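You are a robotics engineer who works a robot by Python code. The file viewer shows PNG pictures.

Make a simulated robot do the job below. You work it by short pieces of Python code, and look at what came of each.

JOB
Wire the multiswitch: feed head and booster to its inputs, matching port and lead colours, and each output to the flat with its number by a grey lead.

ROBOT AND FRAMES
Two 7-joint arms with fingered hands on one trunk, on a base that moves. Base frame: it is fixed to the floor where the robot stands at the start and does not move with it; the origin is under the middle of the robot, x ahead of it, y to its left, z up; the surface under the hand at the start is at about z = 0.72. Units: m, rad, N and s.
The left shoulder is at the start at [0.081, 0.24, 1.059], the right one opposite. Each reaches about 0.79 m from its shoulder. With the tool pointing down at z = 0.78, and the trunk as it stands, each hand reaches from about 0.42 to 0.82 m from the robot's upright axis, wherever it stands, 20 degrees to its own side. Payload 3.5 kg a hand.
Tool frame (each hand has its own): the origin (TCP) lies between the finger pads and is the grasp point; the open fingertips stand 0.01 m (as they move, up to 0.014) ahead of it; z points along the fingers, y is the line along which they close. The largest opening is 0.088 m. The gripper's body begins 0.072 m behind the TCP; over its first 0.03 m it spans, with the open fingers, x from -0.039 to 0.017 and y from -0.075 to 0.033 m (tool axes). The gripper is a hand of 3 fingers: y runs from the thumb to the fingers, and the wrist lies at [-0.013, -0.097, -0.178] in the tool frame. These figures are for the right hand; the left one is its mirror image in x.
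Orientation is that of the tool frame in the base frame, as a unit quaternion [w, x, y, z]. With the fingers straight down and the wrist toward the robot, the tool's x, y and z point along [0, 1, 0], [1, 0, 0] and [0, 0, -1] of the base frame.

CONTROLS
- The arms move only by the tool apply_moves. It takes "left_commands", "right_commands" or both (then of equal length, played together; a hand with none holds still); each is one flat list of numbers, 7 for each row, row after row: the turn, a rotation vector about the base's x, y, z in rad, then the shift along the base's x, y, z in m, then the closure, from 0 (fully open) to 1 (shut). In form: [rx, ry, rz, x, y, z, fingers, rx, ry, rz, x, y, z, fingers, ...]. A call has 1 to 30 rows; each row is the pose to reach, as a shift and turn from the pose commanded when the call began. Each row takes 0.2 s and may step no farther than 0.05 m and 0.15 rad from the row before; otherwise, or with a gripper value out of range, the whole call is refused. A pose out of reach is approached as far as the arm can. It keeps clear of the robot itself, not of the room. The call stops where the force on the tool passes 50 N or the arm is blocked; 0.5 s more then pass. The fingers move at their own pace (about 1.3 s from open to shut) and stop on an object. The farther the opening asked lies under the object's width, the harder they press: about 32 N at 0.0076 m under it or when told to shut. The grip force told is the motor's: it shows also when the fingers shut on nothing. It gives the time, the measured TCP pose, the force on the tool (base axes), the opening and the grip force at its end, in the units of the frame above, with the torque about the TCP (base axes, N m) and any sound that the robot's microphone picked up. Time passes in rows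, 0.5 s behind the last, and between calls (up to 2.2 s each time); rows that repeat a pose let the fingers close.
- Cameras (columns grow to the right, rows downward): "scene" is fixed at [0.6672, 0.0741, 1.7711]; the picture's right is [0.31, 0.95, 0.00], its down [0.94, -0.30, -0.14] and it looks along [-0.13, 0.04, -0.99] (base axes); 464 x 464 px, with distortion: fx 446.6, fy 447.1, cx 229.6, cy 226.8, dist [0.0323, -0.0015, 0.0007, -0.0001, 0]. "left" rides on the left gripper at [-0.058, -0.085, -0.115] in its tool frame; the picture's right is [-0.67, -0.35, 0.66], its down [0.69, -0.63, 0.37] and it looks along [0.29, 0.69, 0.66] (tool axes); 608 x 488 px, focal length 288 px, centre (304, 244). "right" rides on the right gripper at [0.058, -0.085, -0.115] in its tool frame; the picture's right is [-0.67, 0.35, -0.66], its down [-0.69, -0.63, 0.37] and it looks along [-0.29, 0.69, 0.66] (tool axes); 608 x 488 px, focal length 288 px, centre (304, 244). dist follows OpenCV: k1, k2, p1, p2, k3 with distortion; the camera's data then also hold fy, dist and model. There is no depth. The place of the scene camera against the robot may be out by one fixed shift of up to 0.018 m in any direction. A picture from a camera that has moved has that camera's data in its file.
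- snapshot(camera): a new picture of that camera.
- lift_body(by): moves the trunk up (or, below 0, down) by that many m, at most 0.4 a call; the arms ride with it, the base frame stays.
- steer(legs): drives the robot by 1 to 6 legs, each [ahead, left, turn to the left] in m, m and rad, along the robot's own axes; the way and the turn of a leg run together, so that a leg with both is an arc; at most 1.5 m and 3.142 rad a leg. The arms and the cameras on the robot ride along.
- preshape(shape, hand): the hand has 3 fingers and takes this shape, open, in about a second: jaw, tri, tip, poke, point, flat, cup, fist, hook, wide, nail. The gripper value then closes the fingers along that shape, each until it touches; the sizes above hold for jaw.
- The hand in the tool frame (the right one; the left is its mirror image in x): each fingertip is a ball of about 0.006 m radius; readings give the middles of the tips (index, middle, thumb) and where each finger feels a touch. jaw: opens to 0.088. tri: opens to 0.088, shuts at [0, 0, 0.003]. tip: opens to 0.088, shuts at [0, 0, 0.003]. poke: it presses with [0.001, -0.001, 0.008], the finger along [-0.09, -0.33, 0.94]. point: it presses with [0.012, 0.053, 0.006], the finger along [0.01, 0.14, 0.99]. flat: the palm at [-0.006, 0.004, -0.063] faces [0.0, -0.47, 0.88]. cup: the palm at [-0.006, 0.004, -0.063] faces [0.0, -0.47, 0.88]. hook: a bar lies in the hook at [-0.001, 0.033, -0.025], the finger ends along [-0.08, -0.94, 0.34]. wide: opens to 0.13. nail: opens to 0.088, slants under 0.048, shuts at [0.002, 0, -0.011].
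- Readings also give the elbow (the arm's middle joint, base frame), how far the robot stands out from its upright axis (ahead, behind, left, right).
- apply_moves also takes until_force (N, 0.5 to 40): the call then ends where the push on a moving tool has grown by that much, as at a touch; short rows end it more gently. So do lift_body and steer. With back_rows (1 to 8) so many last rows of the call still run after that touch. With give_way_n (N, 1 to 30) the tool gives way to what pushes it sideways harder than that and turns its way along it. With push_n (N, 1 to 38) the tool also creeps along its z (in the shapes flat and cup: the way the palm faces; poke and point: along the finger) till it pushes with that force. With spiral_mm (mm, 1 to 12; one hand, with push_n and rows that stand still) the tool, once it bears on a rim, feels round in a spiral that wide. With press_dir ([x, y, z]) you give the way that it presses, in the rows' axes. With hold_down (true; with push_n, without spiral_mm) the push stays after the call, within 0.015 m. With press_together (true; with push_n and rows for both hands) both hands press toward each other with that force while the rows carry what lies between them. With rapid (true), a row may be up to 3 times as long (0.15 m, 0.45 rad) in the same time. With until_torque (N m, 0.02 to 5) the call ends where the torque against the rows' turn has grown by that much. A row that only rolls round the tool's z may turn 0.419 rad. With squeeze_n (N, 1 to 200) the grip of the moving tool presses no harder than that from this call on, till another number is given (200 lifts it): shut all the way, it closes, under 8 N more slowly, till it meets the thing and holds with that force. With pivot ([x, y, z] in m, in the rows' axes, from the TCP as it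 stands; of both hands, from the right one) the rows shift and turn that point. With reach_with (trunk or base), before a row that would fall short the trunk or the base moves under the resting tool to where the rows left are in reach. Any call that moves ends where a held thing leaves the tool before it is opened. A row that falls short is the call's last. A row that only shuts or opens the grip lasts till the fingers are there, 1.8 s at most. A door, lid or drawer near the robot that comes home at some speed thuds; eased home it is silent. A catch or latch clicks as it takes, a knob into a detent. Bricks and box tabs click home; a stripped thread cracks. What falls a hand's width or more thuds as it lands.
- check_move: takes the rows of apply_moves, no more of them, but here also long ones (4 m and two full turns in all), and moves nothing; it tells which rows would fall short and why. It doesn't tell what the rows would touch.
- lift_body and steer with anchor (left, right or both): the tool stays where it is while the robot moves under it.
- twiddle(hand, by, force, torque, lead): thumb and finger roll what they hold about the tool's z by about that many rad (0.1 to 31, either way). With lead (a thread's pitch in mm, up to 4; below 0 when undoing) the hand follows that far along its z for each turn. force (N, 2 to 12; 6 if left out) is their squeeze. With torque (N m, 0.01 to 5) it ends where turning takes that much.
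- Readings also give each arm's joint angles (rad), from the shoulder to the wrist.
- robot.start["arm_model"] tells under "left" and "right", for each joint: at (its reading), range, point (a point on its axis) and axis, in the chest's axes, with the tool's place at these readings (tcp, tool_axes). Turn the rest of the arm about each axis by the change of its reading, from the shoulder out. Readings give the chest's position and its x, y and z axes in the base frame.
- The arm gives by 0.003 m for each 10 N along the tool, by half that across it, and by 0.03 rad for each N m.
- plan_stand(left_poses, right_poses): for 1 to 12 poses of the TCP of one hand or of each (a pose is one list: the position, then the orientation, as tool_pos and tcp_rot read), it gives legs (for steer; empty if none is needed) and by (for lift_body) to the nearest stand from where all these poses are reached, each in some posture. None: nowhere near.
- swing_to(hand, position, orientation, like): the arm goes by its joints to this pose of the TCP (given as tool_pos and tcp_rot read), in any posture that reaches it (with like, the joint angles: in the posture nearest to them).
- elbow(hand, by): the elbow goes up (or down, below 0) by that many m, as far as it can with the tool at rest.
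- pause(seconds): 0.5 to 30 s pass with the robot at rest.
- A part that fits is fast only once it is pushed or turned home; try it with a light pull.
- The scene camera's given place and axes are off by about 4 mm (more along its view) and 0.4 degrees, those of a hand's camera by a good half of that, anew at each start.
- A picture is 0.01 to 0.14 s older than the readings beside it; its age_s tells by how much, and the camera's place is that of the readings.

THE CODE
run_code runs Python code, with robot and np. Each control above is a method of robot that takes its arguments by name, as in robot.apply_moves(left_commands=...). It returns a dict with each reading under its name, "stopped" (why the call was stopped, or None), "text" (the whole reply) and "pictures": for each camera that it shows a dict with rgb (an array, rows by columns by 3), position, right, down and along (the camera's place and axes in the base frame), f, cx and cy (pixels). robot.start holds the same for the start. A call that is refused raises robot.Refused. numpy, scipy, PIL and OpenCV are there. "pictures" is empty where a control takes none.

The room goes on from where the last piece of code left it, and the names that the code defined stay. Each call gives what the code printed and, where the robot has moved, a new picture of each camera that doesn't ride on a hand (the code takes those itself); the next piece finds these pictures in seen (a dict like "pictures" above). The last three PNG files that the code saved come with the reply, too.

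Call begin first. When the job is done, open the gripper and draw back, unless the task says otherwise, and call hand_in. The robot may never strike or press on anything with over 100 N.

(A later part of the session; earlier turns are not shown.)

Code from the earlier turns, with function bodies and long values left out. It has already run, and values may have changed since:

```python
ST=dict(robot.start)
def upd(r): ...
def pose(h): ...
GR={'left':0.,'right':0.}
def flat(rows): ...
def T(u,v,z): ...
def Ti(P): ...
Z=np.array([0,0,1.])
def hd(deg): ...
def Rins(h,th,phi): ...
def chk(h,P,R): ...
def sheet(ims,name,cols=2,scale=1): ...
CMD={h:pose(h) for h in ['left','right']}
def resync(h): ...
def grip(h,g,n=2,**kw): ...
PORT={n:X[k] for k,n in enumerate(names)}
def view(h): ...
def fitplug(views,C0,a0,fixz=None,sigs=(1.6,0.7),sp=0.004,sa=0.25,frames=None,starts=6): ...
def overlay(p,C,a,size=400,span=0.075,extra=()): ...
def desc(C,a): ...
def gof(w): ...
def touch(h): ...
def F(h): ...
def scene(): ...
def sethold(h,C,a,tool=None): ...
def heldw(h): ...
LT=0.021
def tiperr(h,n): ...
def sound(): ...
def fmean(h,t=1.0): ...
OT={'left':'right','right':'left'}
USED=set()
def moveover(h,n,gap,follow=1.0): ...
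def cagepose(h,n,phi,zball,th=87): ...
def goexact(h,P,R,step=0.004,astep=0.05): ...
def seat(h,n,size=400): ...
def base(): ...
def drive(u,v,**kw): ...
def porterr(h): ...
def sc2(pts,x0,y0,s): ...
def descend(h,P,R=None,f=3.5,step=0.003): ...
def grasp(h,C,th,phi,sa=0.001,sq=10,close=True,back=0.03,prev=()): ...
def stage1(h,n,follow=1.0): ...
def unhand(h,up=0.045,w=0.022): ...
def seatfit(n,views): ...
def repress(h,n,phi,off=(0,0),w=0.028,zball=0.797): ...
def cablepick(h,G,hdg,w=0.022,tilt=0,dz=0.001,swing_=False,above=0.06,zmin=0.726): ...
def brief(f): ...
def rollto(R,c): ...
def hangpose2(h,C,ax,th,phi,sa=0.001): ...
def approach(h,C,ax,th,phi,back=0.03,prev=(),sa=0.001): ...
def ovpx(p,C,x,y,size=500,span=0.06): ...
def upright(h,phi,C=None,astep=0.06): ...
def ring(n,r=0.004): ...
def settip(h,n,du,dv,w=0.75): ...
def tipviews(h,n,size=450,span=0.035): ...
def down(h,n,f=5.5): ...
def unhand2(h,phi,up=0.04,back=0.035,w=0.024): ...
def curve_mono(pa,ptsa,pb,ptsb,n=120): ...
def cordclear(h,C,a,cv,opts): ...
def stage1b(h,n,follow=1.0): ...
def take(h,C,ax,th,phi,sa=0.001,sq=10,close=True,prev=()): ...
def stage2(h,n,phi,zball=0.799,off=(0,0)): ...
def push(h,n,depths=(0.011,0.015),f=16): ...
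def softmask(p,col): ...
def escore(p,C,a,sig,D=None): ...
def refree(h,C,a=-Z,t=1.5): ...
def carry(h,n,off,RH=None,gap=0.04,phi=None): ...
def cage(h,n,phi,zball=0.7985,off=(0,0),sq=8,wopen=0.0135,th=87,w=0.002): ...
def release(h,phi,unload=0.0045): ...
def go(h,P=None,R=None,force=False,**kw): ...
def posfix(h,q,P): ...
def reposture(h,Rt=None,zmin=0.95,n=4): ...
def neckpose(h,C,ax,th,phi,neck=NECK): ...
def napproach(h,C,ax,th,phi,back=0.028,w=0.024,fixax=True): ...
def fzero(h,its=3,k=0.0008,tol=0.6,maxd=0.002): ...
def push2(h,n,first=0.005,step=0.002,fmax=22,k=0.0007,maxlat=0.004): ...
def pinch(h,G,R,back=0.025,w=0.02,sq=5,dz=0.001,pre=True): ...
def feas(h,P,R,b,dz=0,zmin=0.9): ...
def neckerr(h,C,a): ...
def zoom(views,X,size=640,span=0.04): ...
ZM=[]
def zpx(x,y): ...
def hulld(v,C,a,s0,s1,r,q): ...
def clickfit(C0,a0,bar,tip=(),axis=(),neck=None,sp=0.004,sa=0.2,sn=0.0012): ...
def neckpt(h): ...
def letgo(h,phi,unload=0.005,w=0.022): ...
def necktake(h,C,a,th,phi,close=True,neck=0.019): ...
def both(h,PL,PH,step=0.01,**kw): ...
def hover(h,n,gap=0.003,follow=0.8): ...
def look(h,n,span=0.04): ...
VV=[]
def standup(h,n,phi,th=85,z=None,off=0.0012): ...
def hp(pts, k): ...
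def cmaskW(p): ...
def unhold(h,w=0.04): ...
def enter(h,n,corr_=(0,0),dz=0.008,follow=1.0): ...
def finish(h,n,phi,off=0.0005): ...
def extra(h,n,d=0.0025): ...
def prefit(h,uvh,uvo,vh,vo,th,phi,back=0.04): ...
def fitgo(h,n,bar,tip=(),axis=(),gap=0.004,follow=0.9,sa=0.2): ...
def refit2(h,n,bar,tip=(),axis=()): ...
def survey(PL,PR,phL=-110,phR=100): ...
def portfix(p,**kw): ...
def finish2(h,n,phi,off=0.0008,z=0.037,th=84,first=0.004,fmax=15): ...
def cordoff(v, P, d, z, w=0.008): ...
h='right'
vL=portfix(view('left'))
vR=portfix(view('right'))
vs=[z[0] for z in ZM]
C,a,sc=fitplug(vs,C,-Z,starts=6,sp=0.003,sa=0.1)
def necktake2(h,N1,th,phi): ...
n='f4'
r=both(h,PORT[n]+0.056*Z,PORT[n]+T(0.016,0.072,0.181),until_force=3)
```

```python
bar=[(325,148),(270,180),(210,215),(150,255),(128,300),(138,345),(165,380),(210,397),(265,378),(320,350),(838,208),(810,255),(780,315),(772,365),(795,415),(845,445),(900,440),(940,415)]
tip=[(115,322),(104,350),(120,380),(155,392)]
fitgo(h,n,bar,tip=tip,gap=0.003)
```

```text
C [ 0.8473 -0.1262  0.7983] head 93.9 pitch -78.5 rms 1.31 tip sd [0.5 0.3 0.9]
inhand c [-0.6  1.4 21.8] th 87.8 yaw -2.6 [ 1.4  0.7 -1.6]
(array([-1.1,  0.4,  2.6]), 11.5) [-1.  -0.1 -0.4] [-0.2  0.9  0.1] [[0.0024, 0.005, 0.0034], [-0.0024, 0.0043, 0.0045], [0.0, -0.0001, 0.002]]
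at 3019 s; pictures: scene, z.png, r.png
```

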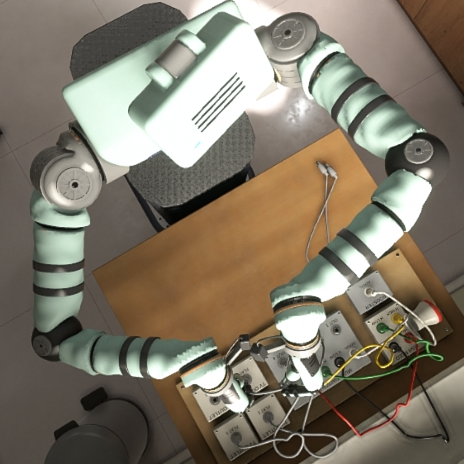

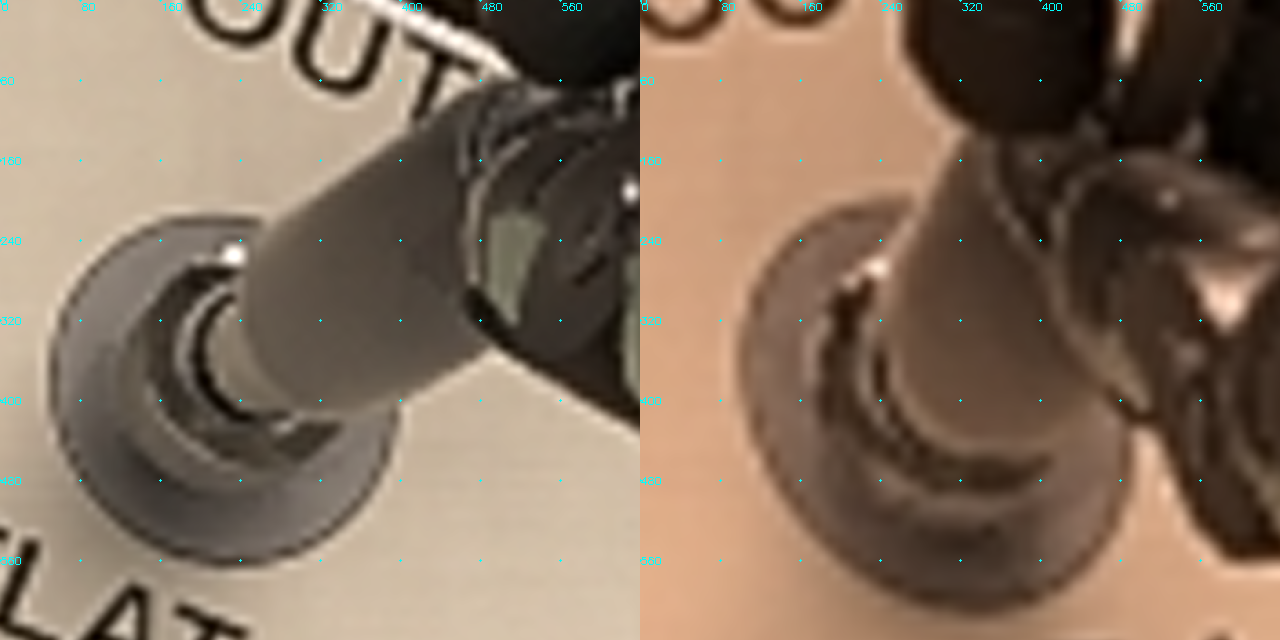

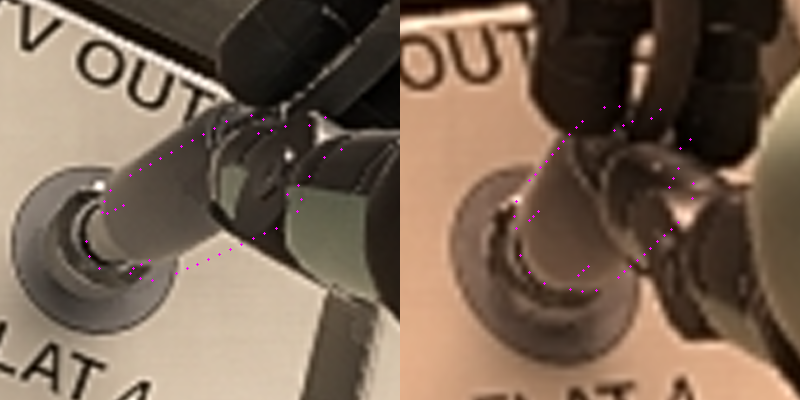

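```python
C,a=heldw(h); tip_=C+LT*a; P,R0=pose(h); c=R0.T@(tip_-P); R=Rins(h,85,80)
go(h,PORT[n]+0.004*Z+T(0.0003,0.0,0)-R@c,R,step=0.002,astep=0.03,hold=3,quiet=True)
print(tiperr(h,n),np.round(Ti(neckpt(h)-PORT[n])*1000,1),touch(h),ST['right_finger_force'])
look(h,n); C,a=heldw(h); sheet([overlay(v,C,a,400,0.05) for v in VV],'r.png',2); print([v.get('nfix') for v in VV])
```

```text
(array([ 0.9, -0.2,  2.9]), 3.3) [ 0.9 -2.5 43.6] [[0.0023, 0.0057, 0.0028], [-0.0037, 0.0044, 0.0025], [0.0, -0.0001, 0.0022]] 4.9
[None, None]
at 3021 s; pictures: scene, z.png, r.png
```

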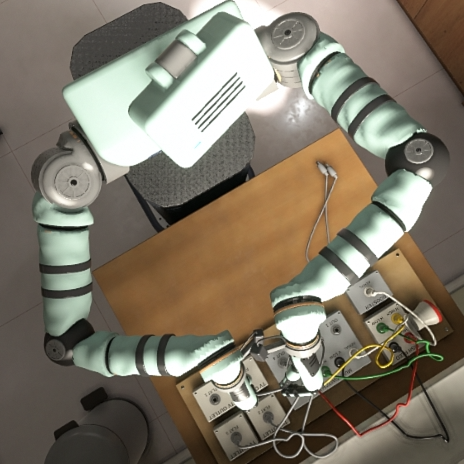

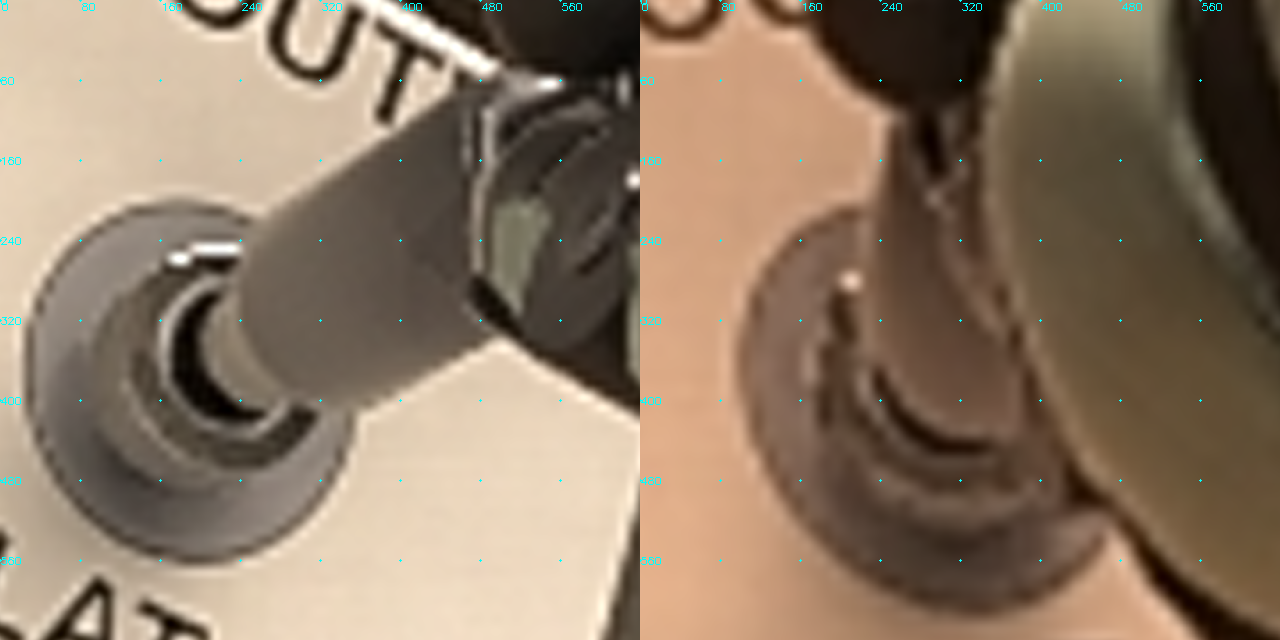

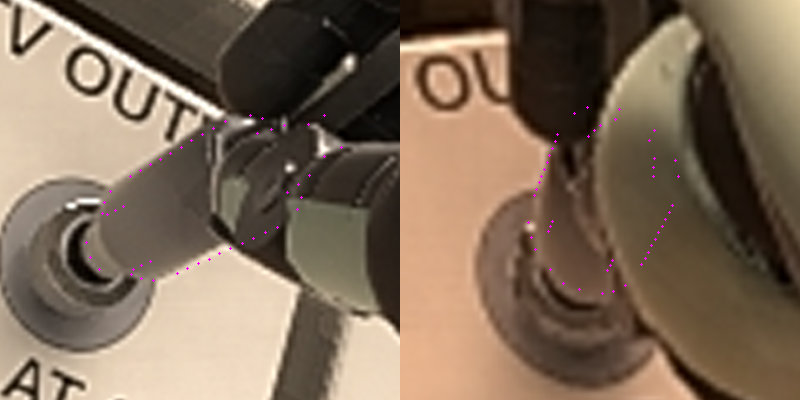

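```python
enter(h,n,(0.0,0.2),0.007)
```

```text
(array([ 1. , -0.5, -2. ]), 3.5) [] [ 1.8 -2.9 38.7] [-0.2 -1.1  2.5] [[0.0042, 0.0058, 0.0042], [-0.0028, 0.0047, 0.0032], [0.0001, 0.0016, 0.0018]]
at 3024 s; pictures: scene, z.png
```

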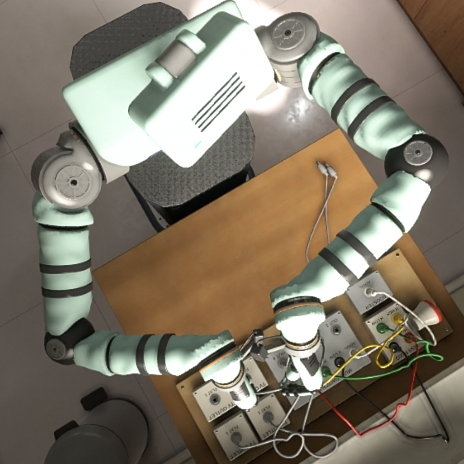

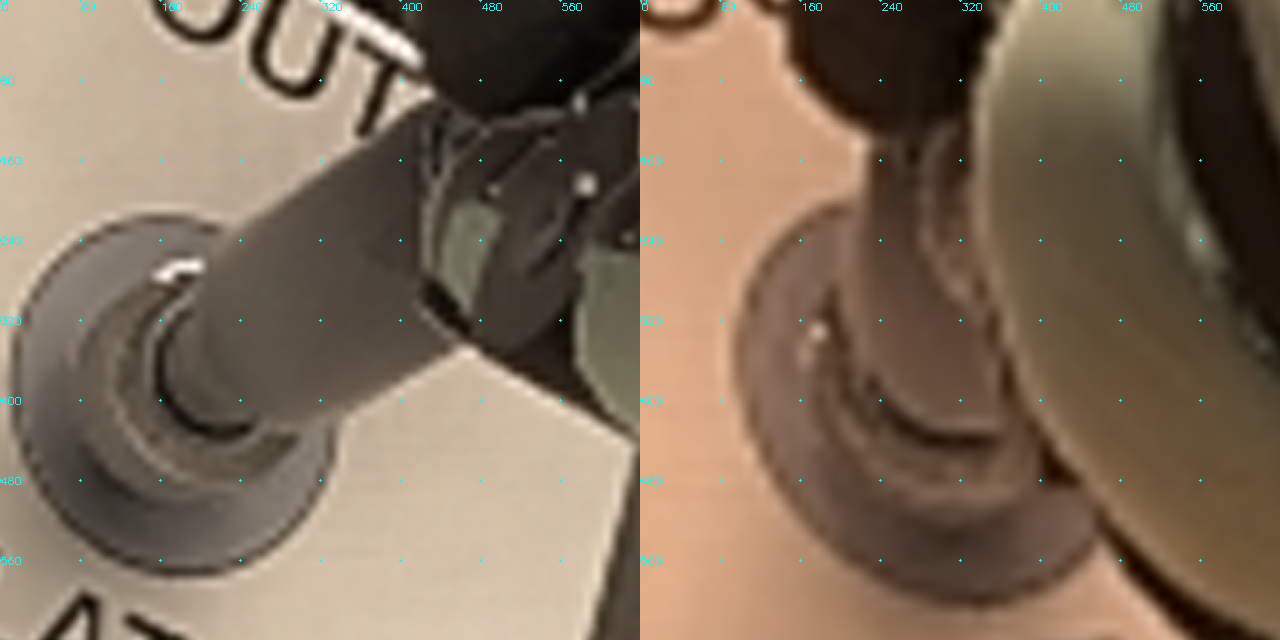

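```python
ok=finish2(h,n,80,off=-0.0008,z=0.038,th=85)
```

```text
neck [ 2.  -2.9 38.7]
neck [-0.9 -0.9 39. ] [0.4 0.1 2.3] [[0.0044, 0.0056, 0.0027], [-0.0037, 0.005, 0.0045], [0.0, 0.0022, 0.0019]] 7.4
z 0.8003 [ 0.9 -0.4  5.5] [] None [[0.0042, 0.0072, 0.0043], [-0.0033, 0.0061, 0.0053], [0.0, 0.0028, 0.0016]]
z 0.7992 [ 1.  -0.6  6.7] [] None [[0.0038, 0.0072, 0.0044], [-0.0038, 0.0053, 0.0055], [0.0003, 0.0031, 0.0005]]
z 0.7976 [0.8 0.  9.4] [] None [[0.0037, 0.0073, 0.006], [-0.0041, 0.0055, 0.0053], [0.0, 0.0026, 0.0007]]
z 0.7963 [ 1.   0.2 11.9] [] None [[0.0052, 0.0072, 0.0072], [-0.0035, 0.0039, 0.0036], [0.0002, 0.0027, 0.0015]]
z 0.7949 [ 0.3 -0.1 14. ] [] None [[0.0044, 0.0086, 0.0063], [-0.0038, 0.0029, 0.0034], [-0.0005, 0.0021, 0.0016]]
z 0.7948 [-0.1  0.8 16.1] [] None [[0.0051, 0.0071, 0.0065], [-0.004, 0.0028, 0.003], [0.0001, 0.0022, 0.0021]]
False [-2.2  2.1 33.3]
at 3033 s; pictures: scene, z.png
```

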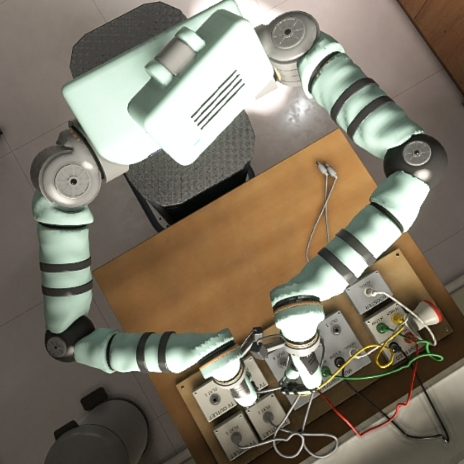

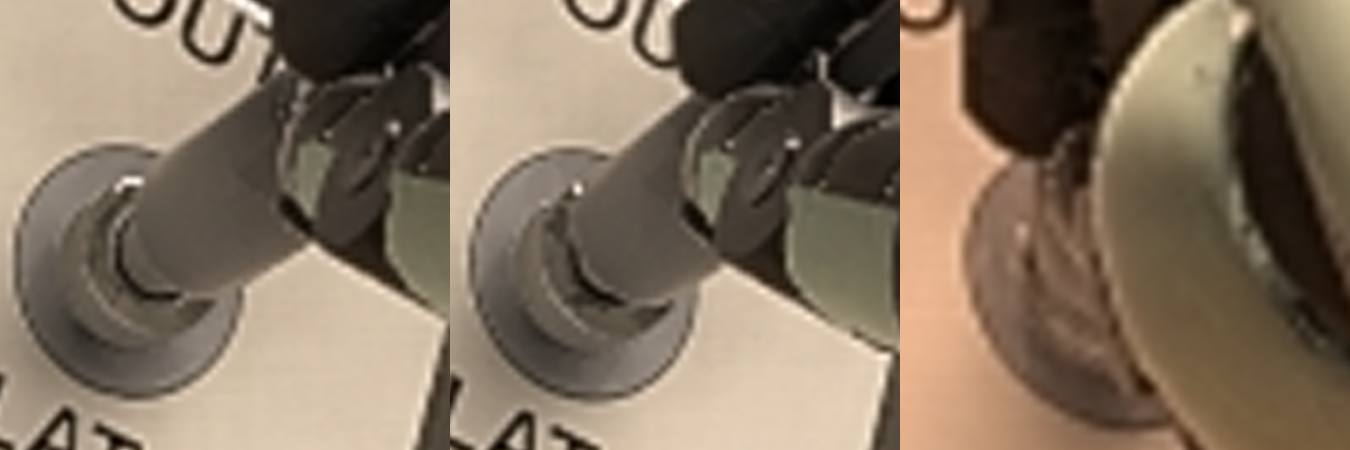

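```python
go(h,CMD[h][0]+0.008*Z+T(0.001,-0.0022,0),step=0.002,hold=2,quiet=True,k=0)
print(np.round(Ti(neckpt(h)-PORT[n])*1000,1),np.round(Ti(fmean(h,0.6)),1),touch(h),ST['right_finger_force'],ST['right_fingertips'])
VV[:]=[portfix(view(h)),portfix(view(OT[h]))]
sheet([overlay(v,PORT[n]+0.018*Z,-Z,560,0.05) for v in VV],'z.png',2)
```

```text
[ 0.2 -1.2 33.3] [-2.7  1.5  1.3] [[0.005, 0.007, 0.0087], [-0.0036, 0.0057, 0.0026], [0.0004, 0.0024, 0.0016]] 6.2 [[0.0079, 0.0077, 0.0042], [-0.0082, 0.002, -0.0001], [0.001, -0.0015, 0.0006]]
at 3035 s; pictures: scene, z.png
```

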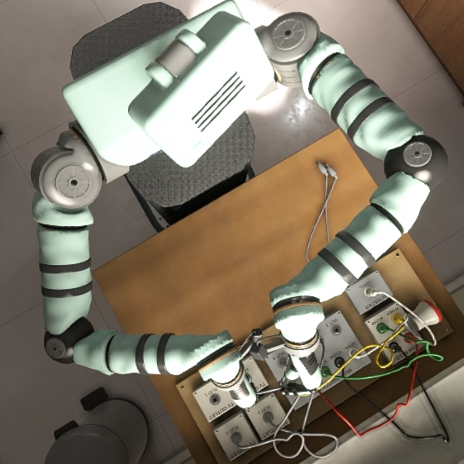

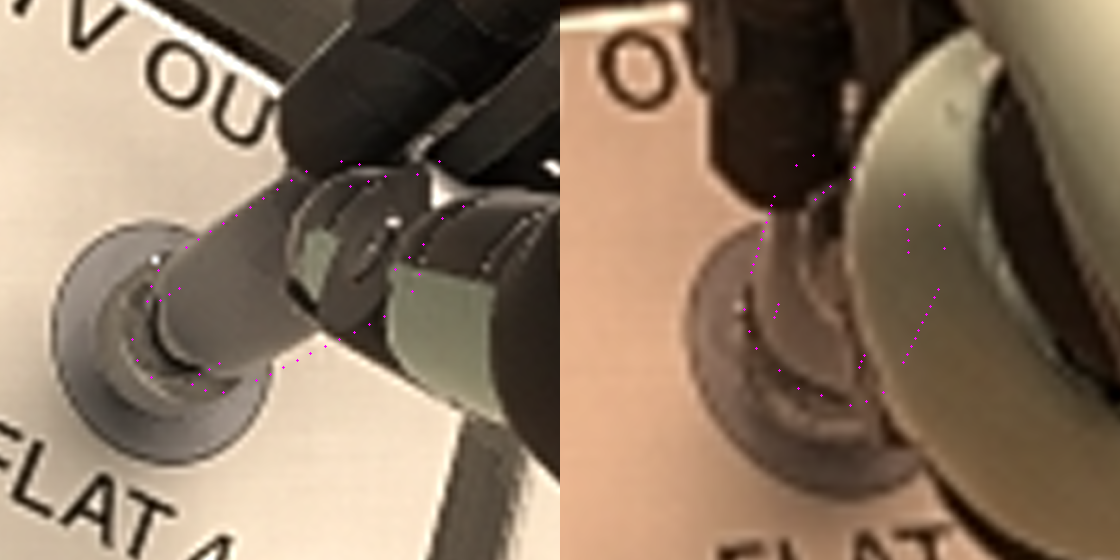

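```python
go(h,CMD[h][0]+T(-0.0008,0.0003,0),step=0.002,hold=2,quiet=True,k=0); print(np.round(Ti(fmean(h,0.6)),1))
ok=push2(h,n,first=0.005,fmax=17,k=0); print(ok,np.round(Ti(neckpt(h)-PORT[n])*1000,1),ST['right_fingertips'])
VV[:]=[portfix(view(h)),portfix(view(OT[h]))]
sheet([overlay(v,PORT[n]+(0.012 if ok else 0.017)*Z,-Z,560,0.05) for v in VV],'z.png',2)
```

```text
[-1.2  0.1  2.7]
z 0.7946 [-0.3  0.3 10.5] [] None [[0.0054, 0.0074, 0.007], [-0.004, 0.0039, 0.0029], [0.0014, 0.0019, 0.0026]]
z 0.7942 [-0.  -0.5 14.2] [] None [[0.0044, 0.0078, 0.0069], [-0.0041, 0.0045, 0.003], [0.0009, 0.0013, 0.0017]]
z 0.7940 [ 0.7 -0.1 18.2] [] None [[0.0046, 0.0069, 0.007], [-0.004, 0.0037, 0.0029], [0.0006, 0.0014, 0.0033]]
False [ 1.2 -1.1 32.1] [[0.0089, 0.0076, 0.0031], [-0.0082, 0.0009, -0.0006], [0.001, -0.0015, 0.0006]]
at 3041 s; pictures: scene, z.png
```

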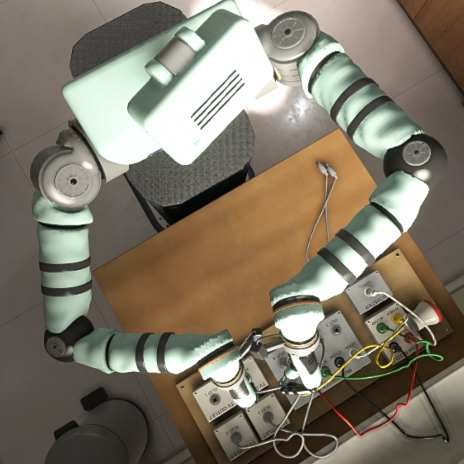

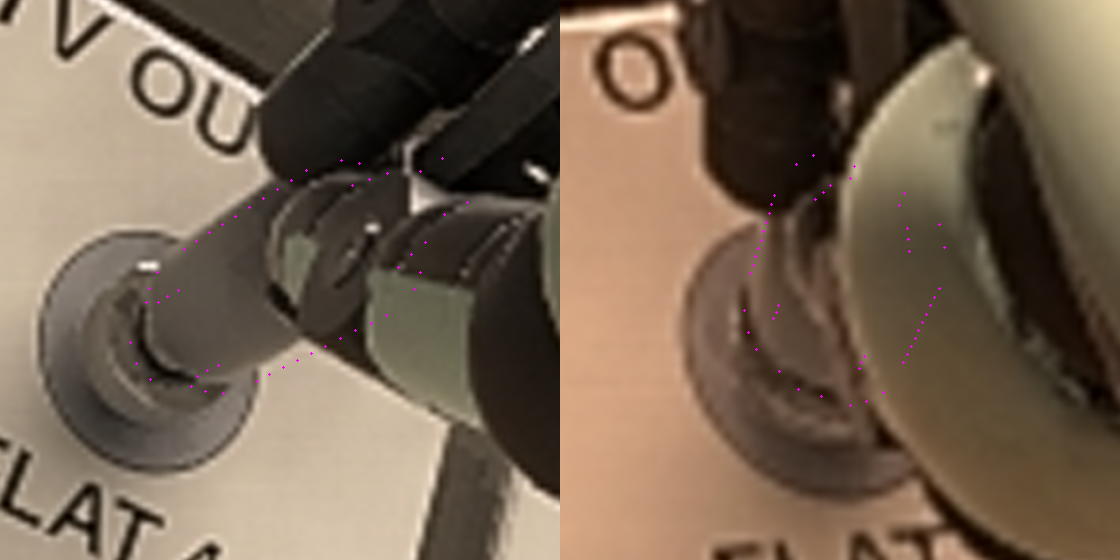

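```python
print(F('left'),touch('left'))
go(h,CMD[h][0]+0.0035*Z,step=0.002,hold=2,quiet=True,k=0); print(np.round(Ti(fmean(h,0.6)),1))
def wiggle(h,n,rad=0.002,N=8):
    P0=CMD[h][0].copy(); snd=[]
    for i in list(range(N))+[None]:
        d=np.zeros(3) if i is None else rad*hd(360*i/N)
        dd=P0+d-CMD[h][0]
        r=upd(robot.apply_moves(**{h+'_commands':flat([[0,0,0,*dd,GR[h]]]*3)})); CMD[h]=(P0+d,CMD[h][1]); snd+=sound()
        print(i,np.round(Ti(neckpt(h)-PORT[n])*1000,1),np.round(Ti(F(h)),1),snd)
        if snd: return True
    return False
ok=wiggle(h,n)
VV[:]=[portfix(view(h)),portfix(view(OT[h]))]
sheet([overlay(v,PORT[n]+(0.012 if ok else 0.017)*Z,-Z,560,0.05) for v in VV],'z.png',2)
```

```text
[-0.1  0.4  1.3] None
right T [ 0.8457 -0.1308  0.7942] F [-0.1  0.   9. ] w 0.0044 gf 6.6 q [ 1.28  0.86 -0.74  1.81  1.28 -1.86  1.78] el [ 0.58 -0.37  0.9 ] stop None
  !! off target
[-1.1  0.5 10.8]
0 [ 1.5 -1.2 32.2] [-1.9  1.   9.8] []
1 [ 1.7 -0.7 32.2] [-2.6 -0.2 10. ] []
2 [ 0.1  0.5 32. ] [-0.3 -0.2 10.5] []
3 [-1.5  0.8 32.3] [ 0.3 -0.1 10.5] []
4 [-1.8 -0.9 31.6] [0.9 1.1 9.5] []
5 [-1.6 -1.4 31.5] [0.6 2.1 8.9] []
6 [ 0.2 -3.4 31.7] [-0.5  3.3  9.9] []
7 [ 1.3 -2.5 31.8] [-2.4  1.3  9. ] []
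None [ 1.  -2.2 31.8] [-1.1  1.2  8.7] []
at 3049 s; pictures: scene, z.png
```

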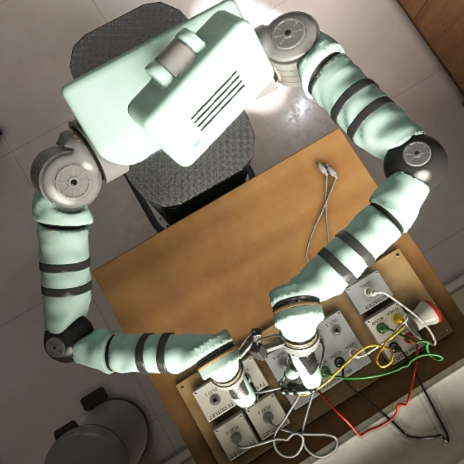

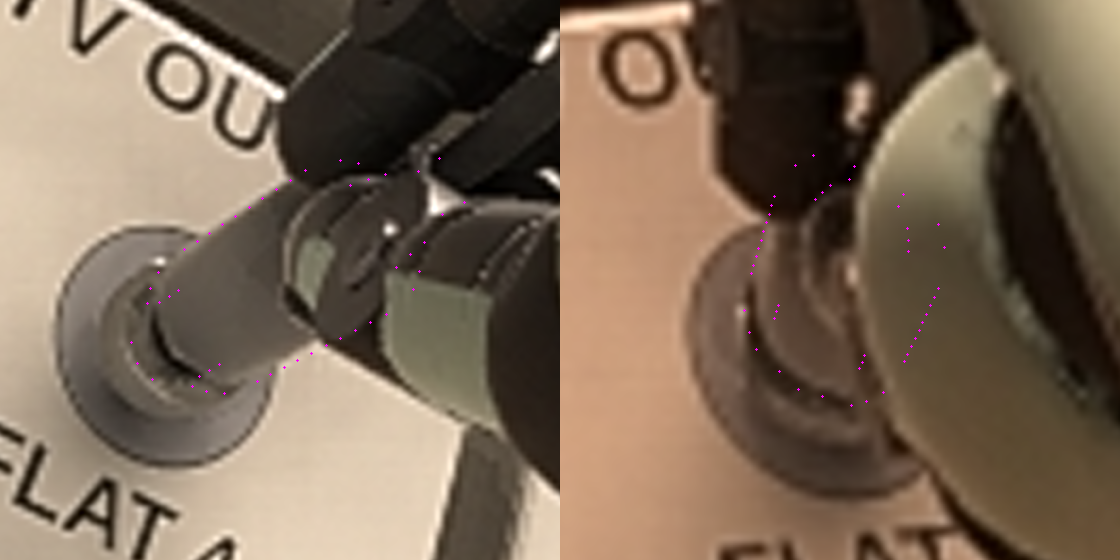

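```python
go(h,CMD[h][0]+0.004*Z+T(-0.001,0.001,0),step=0.002,hold=2,quiet=True,k=0); print(np.round(Ti(fmean(h,0.6)),1),np.round(Ti(neckpt(h)-PORT[n])*1000,1))
VV[:]=[portfix(view(h)),portfix(view(OT[h]))]
zoom(VV,PORT[n]+0.004*Z,span=0.028); sheet(VV,'r.png',2)
```

```text
right T [ 0.8431 -0.1292  0.7937] F [-0.7 -0.6  1.9] w 0.0042 gf 7.3 q [ 1.27  0.86 -0.74  1.83  1.28 -1.87  1.8 ] el [ 0.58 -0.37  0.9 ] stop None
  !! off target
[-0.  -0.9  2.6] [-1.3  0.1 31.3]
at 3050 s; pictures: scene, z.png, r.png
```

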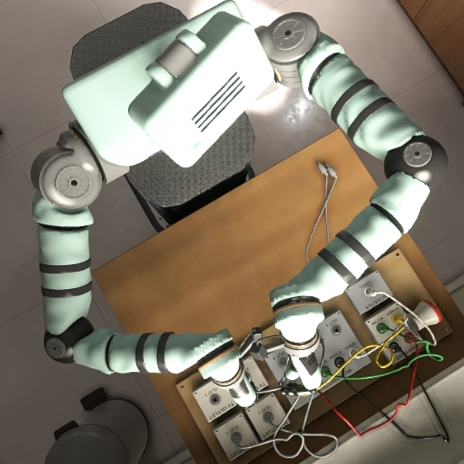

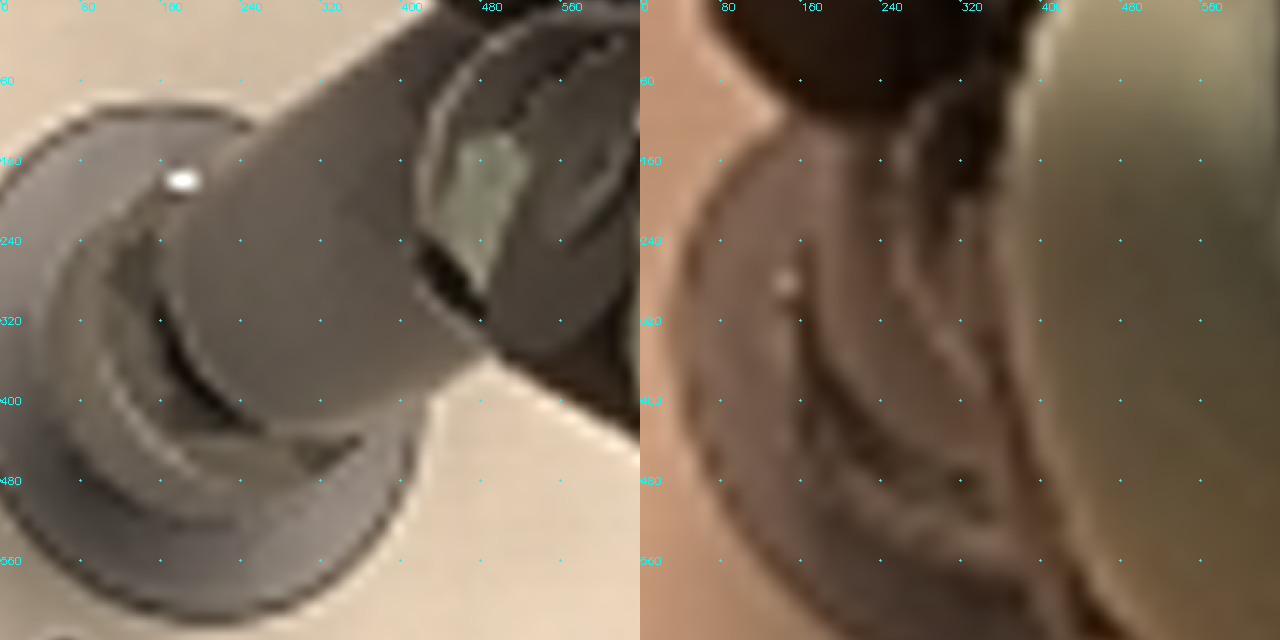

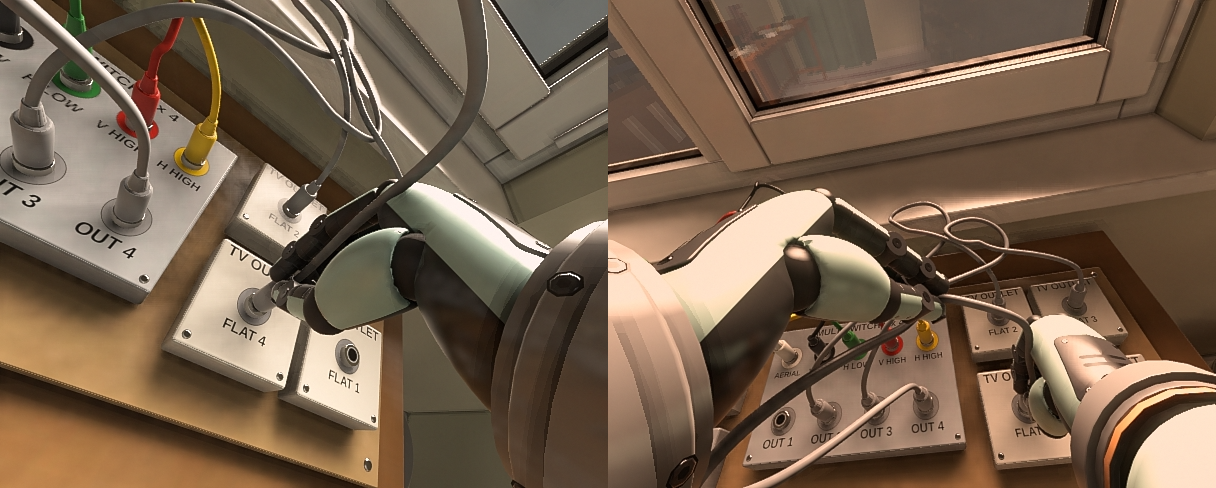

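```python
go(h,CMD[h][0]+0.002*Z,step=0.002,hold=2,quiet=True,k=0); print(np.round(Ti(fmean(h,0.6)),1))
grip(h,gof(0.012),n=4); resync(h); print(touch(h),ST['right_fingertips'],np.round(Ti(F(h)),1))
R=Rins(h,82,80); N1=PORT[n]+0.037*Z
go(h,N1-R@np.array([0,0.0012,0.003]),R,step=0.002,astep=0.03,hold=3,quiet=True); print(touch(h))
VV[:]=[portfix(view(h)),portfix(view(OT[h]))]
sheet([overlay(v,PORT[n]+0.017*Z,-Z,560,0.05) for v in VV],'z.png',2)
```

```text
[-1.1  0.4  0.3]
[-, [-0.003, 0.0111, 0.0095], -] [[0.0069, 0.0111, 0.0042], [-0.0068, 0.0125, 0.0031], [0.0002, -0.013, 0.0022]] [ 1.  -0.6  0.9]
None
at 3055 s; pictures: scene, z.png
```

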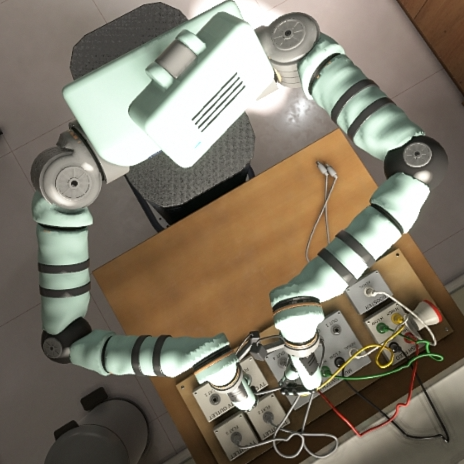

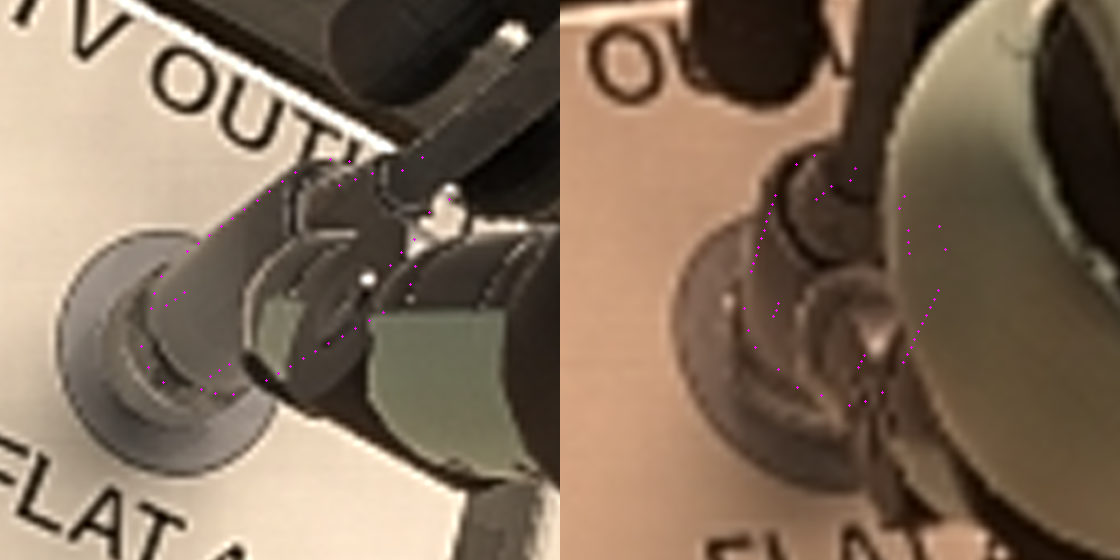

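```python
go(h,CMD[h][0]+T(0.0,0.0008,0),step=0.002,hold=2,quiet=True,k=0)
grip(h,gof(0.003),n=4,squeeze_n=7); print(touch(h),ST['right_fingertips'],ST['right_finger_force'],np.round(Ti(fmean(h,0.6)),1),np.round(Ti(neckpt(h)-PORT[n])*1000,1))
ok=push2(h,n,first=0.006,fmax=17,k=0); print(ok,np.round(Ti(neckpt(h)-PORT[n])*1000,1),ST['right_fingertips'])
VV[:]=[portfix(view(h)),portfix(view(OT[h]))]
sheet([overlay(v,PORT[n]+(0.012 if ok else 0.017)*Z,-Z,560,0.05) for v in VV],'z.png',2)
```

```text
[[0.0023, 0.0026, 0.0039], [-0.0041, 0.0046, 0.0075], [0.0, 0.0, 0.0036]] [[0.0066, 0.005, 0.0031], [-0.0079, 0.0082, 0.0031], [-0.0009, -0.0051, 0.0019]] 3.2 [ 0.3 -0.6  0.4] [ 1.8  0.3 37.8]
z 0.7987 [ 1.2 -1.2  6.8] [] None [-, [-0.0047, 0.005, 0.009], [-0.0015, -0.0018, 0.0029]]
z 0.7966 [ 1.2 -1.4  8.8] [] None [-, [-0.0063, 0.0046, 0.0085], [-0.0017, -0.0029, 0.0041]]
z 0.7947 [ 1.  -1.4  8.5] ['heard: snap'] None [-, [-0.0062, 0.0038, 0.0086], [-0.0015, -0.003, 0.004]]
True [ 0.2 -0.2 31.1] [[0.0068, 0.0059, 0.0033], [-0.0073, 0.0063, 0.0015], [0.0001, -0.0076, 0.0027]]
at 3063 s; pictures: scene, z.png
```

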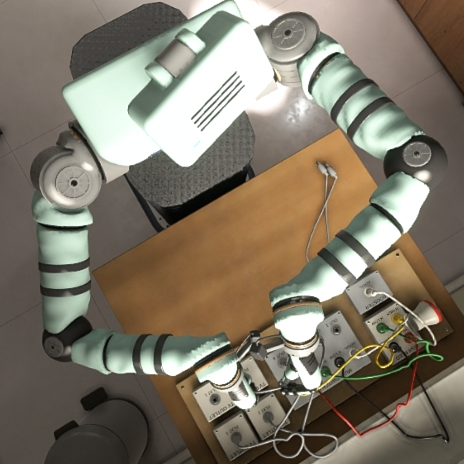

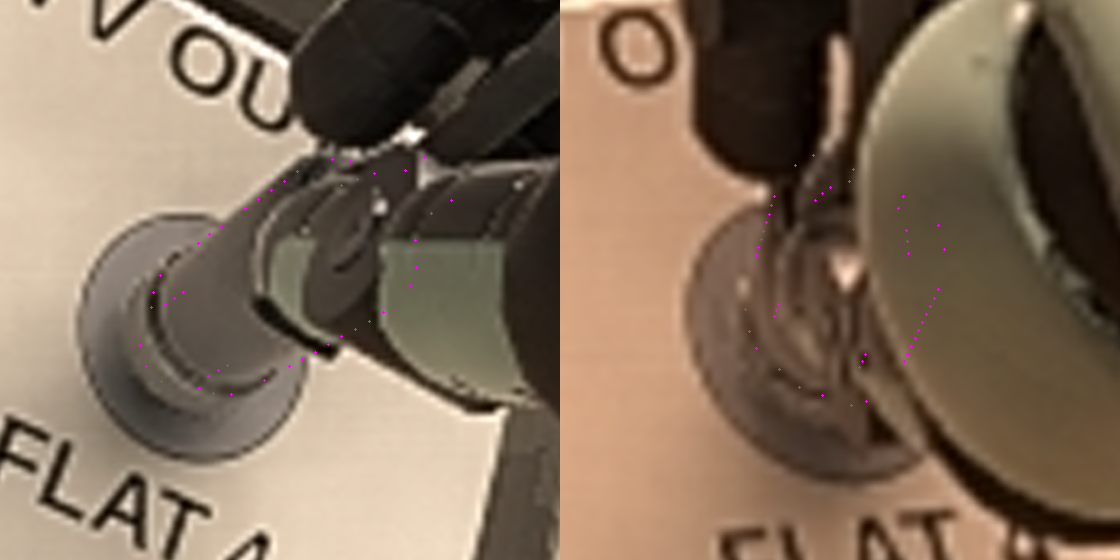

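```python
USED.add(n); extra(h,n); letgo(h,80,unload=0.007)
go('right',T(0.82,-0.20,0.86),Rins('right',74,80),step=0.012,quiet=True)
go('right',T(0.76,-0.21,0.89),Rins('right',70,78),step=0.015,quiet=True)
print(Ti(pose('left')[0]))
r=go('left',T(0.91,-0.075,0.92),Rins('left',54,-95),step=0.008,quiet=True,until_force=2.5); print(r['stopped'],F('left'))
for ph in (-100,-115,-130): print(ph,chk('left',T(0.955,-0.085,0.885),Rins('left',50,ph))[:50])
vR=portfix(view('right')); vL=portfix(view('left'))
sheet([vR,vL],'r.png',2)
```

```text
extra [ 0.8 -2.1 12.2] [-1.7  0.4 30.5] []
letgo None [ 0.3  0.3 -0.7] [-0.9  0.1  0. ] None []
[ 0.8638 -0.0647  0.9171]
None [-0.7 -0.3 -0.5]
-100 every row is in reach
-115 left hand would fall short: row 8 (row 8: the arm 
-130 left hand would fall short: row 6, 7, 8 (row 6: th
at 3076 s; pictures: scene, r.png
```

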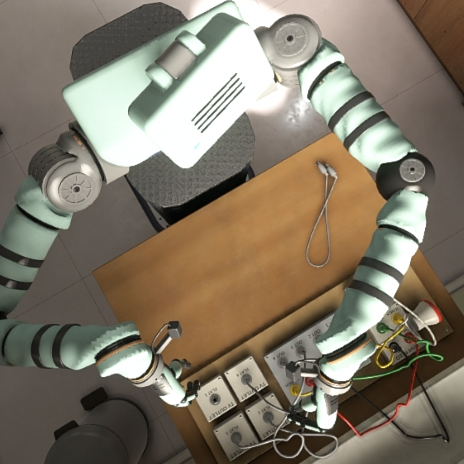

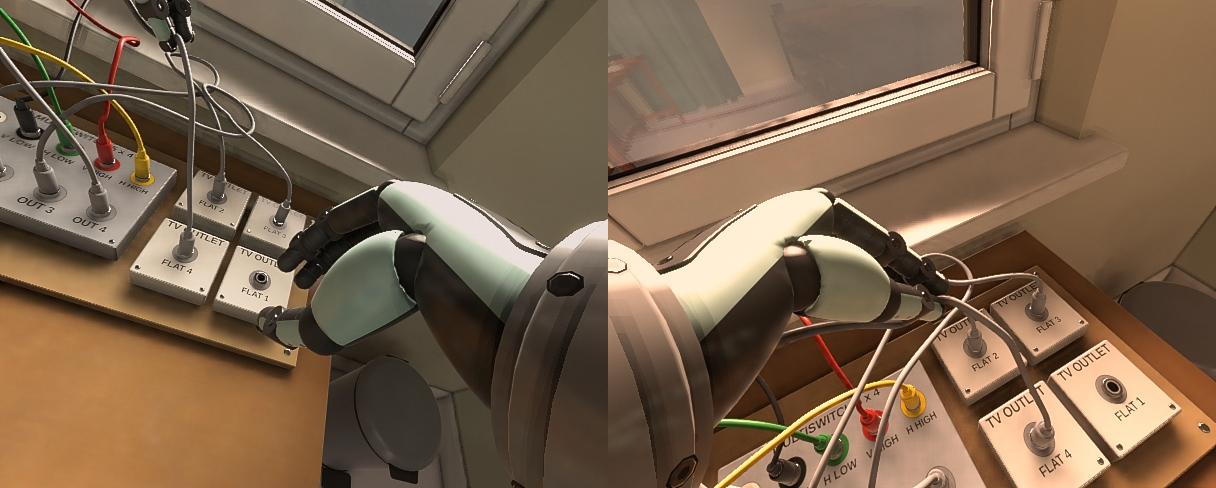

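```python
r=go('left',T(0.952,-0.092,0.885),Rins('left',50,-102),step=0.006,quiet=True,until_force=2.5); print(r['stopped'],F('left'))
go('right',T(0.74,-0.13,0.92),Rins('right',70,85),step=0.015,quiet=True)
vR=portfix(view('right')); vL=portfix(view('left'))
sheet([vR,vL],'r.png',2)
```

```text
None [0.6 1.1 0.3]
at 3081 s; pictures: scene, r.png
```

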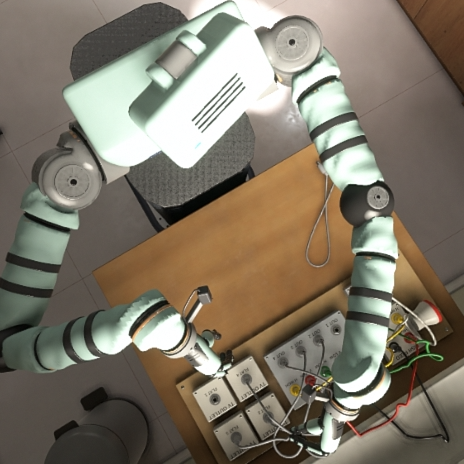

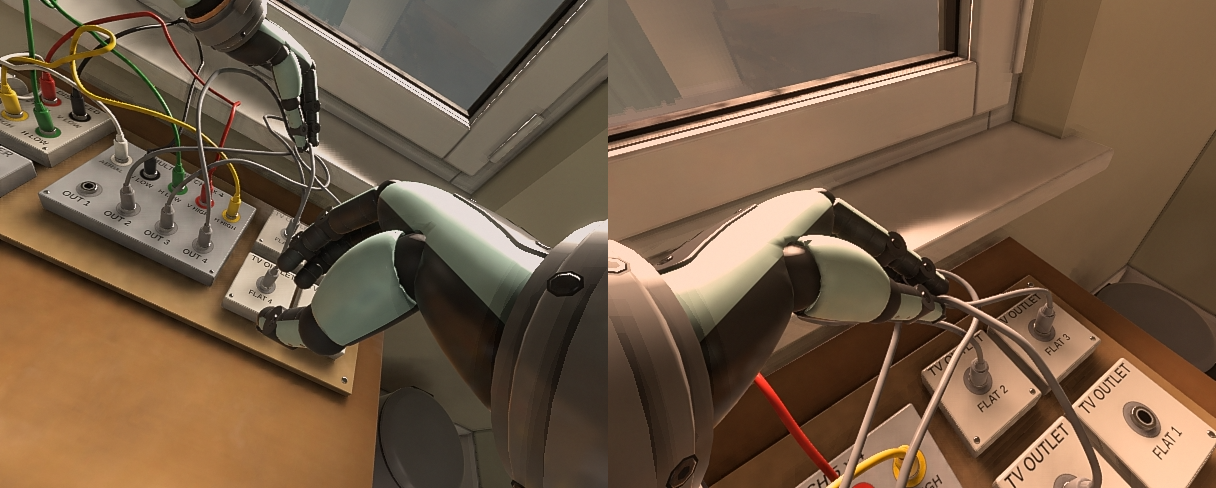

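```python
grip('left',gof(0.035),n=4); v1=view('left')
r=go('left',CMD['left'][0]+T(-0.008,0.008,0.04),step=0.003,until_force=2.0,quiet=True); print(F('left'),r['stopped'])
v2=view('right')
r=go('left',CMD['left'][0]+T(-0.02,0.02,0.05),step=0.005,until_force=2.0,quiet=True); print(F('left'),r['stopped'])
sheet([v1,v2,view('left'),view('right')],'r.png',2)
```

```text
[-0.2  0.8 -0.6] None
[-0.2  0.5 -0.4] None
at 3090 s; pictures: scene, r.png
```

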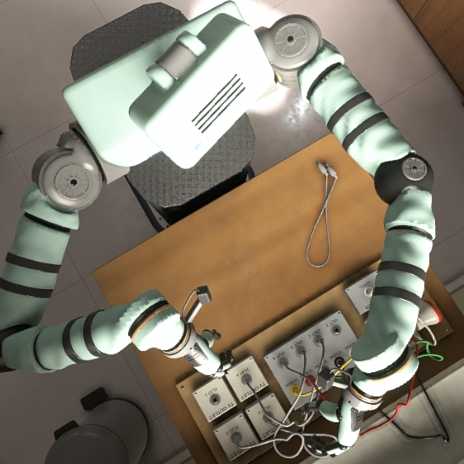

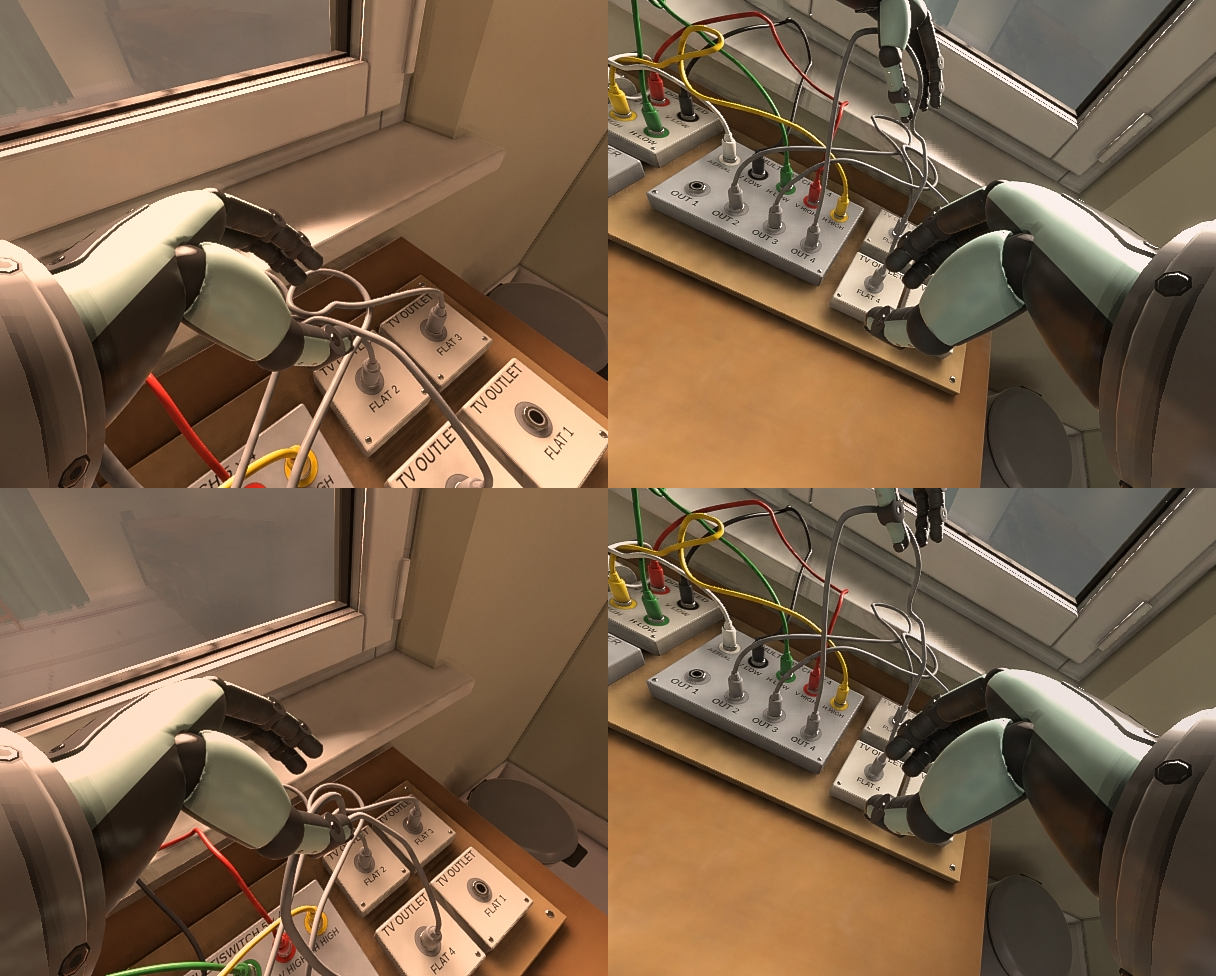

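```python
r=go('left',CMD['left'][0]+T(0.0,0.01,0.05),step=0.004,until_force=2.0,quiet=True); print(F('left'),r['stopped'])
v1=view('right')
r=go('left',CMD['left'][0]+T(-0.02,0.05,0.03),step=0.006,until_force=2.0,quiet=True); print(F('left'),r['stopped'])
upd(robot.pause(seconds=2))
sheet([v1,view('right'),view('left')],'r.png',2); print(Ti(pose('left')[0]))
```

```text
[-0.2  0.3  0. ] None
[ 0.8 -0.4 -0.2] None
[ 0.9043 -0.0031  1.0553]
at 3098 s; pictures: scene, r.png
```

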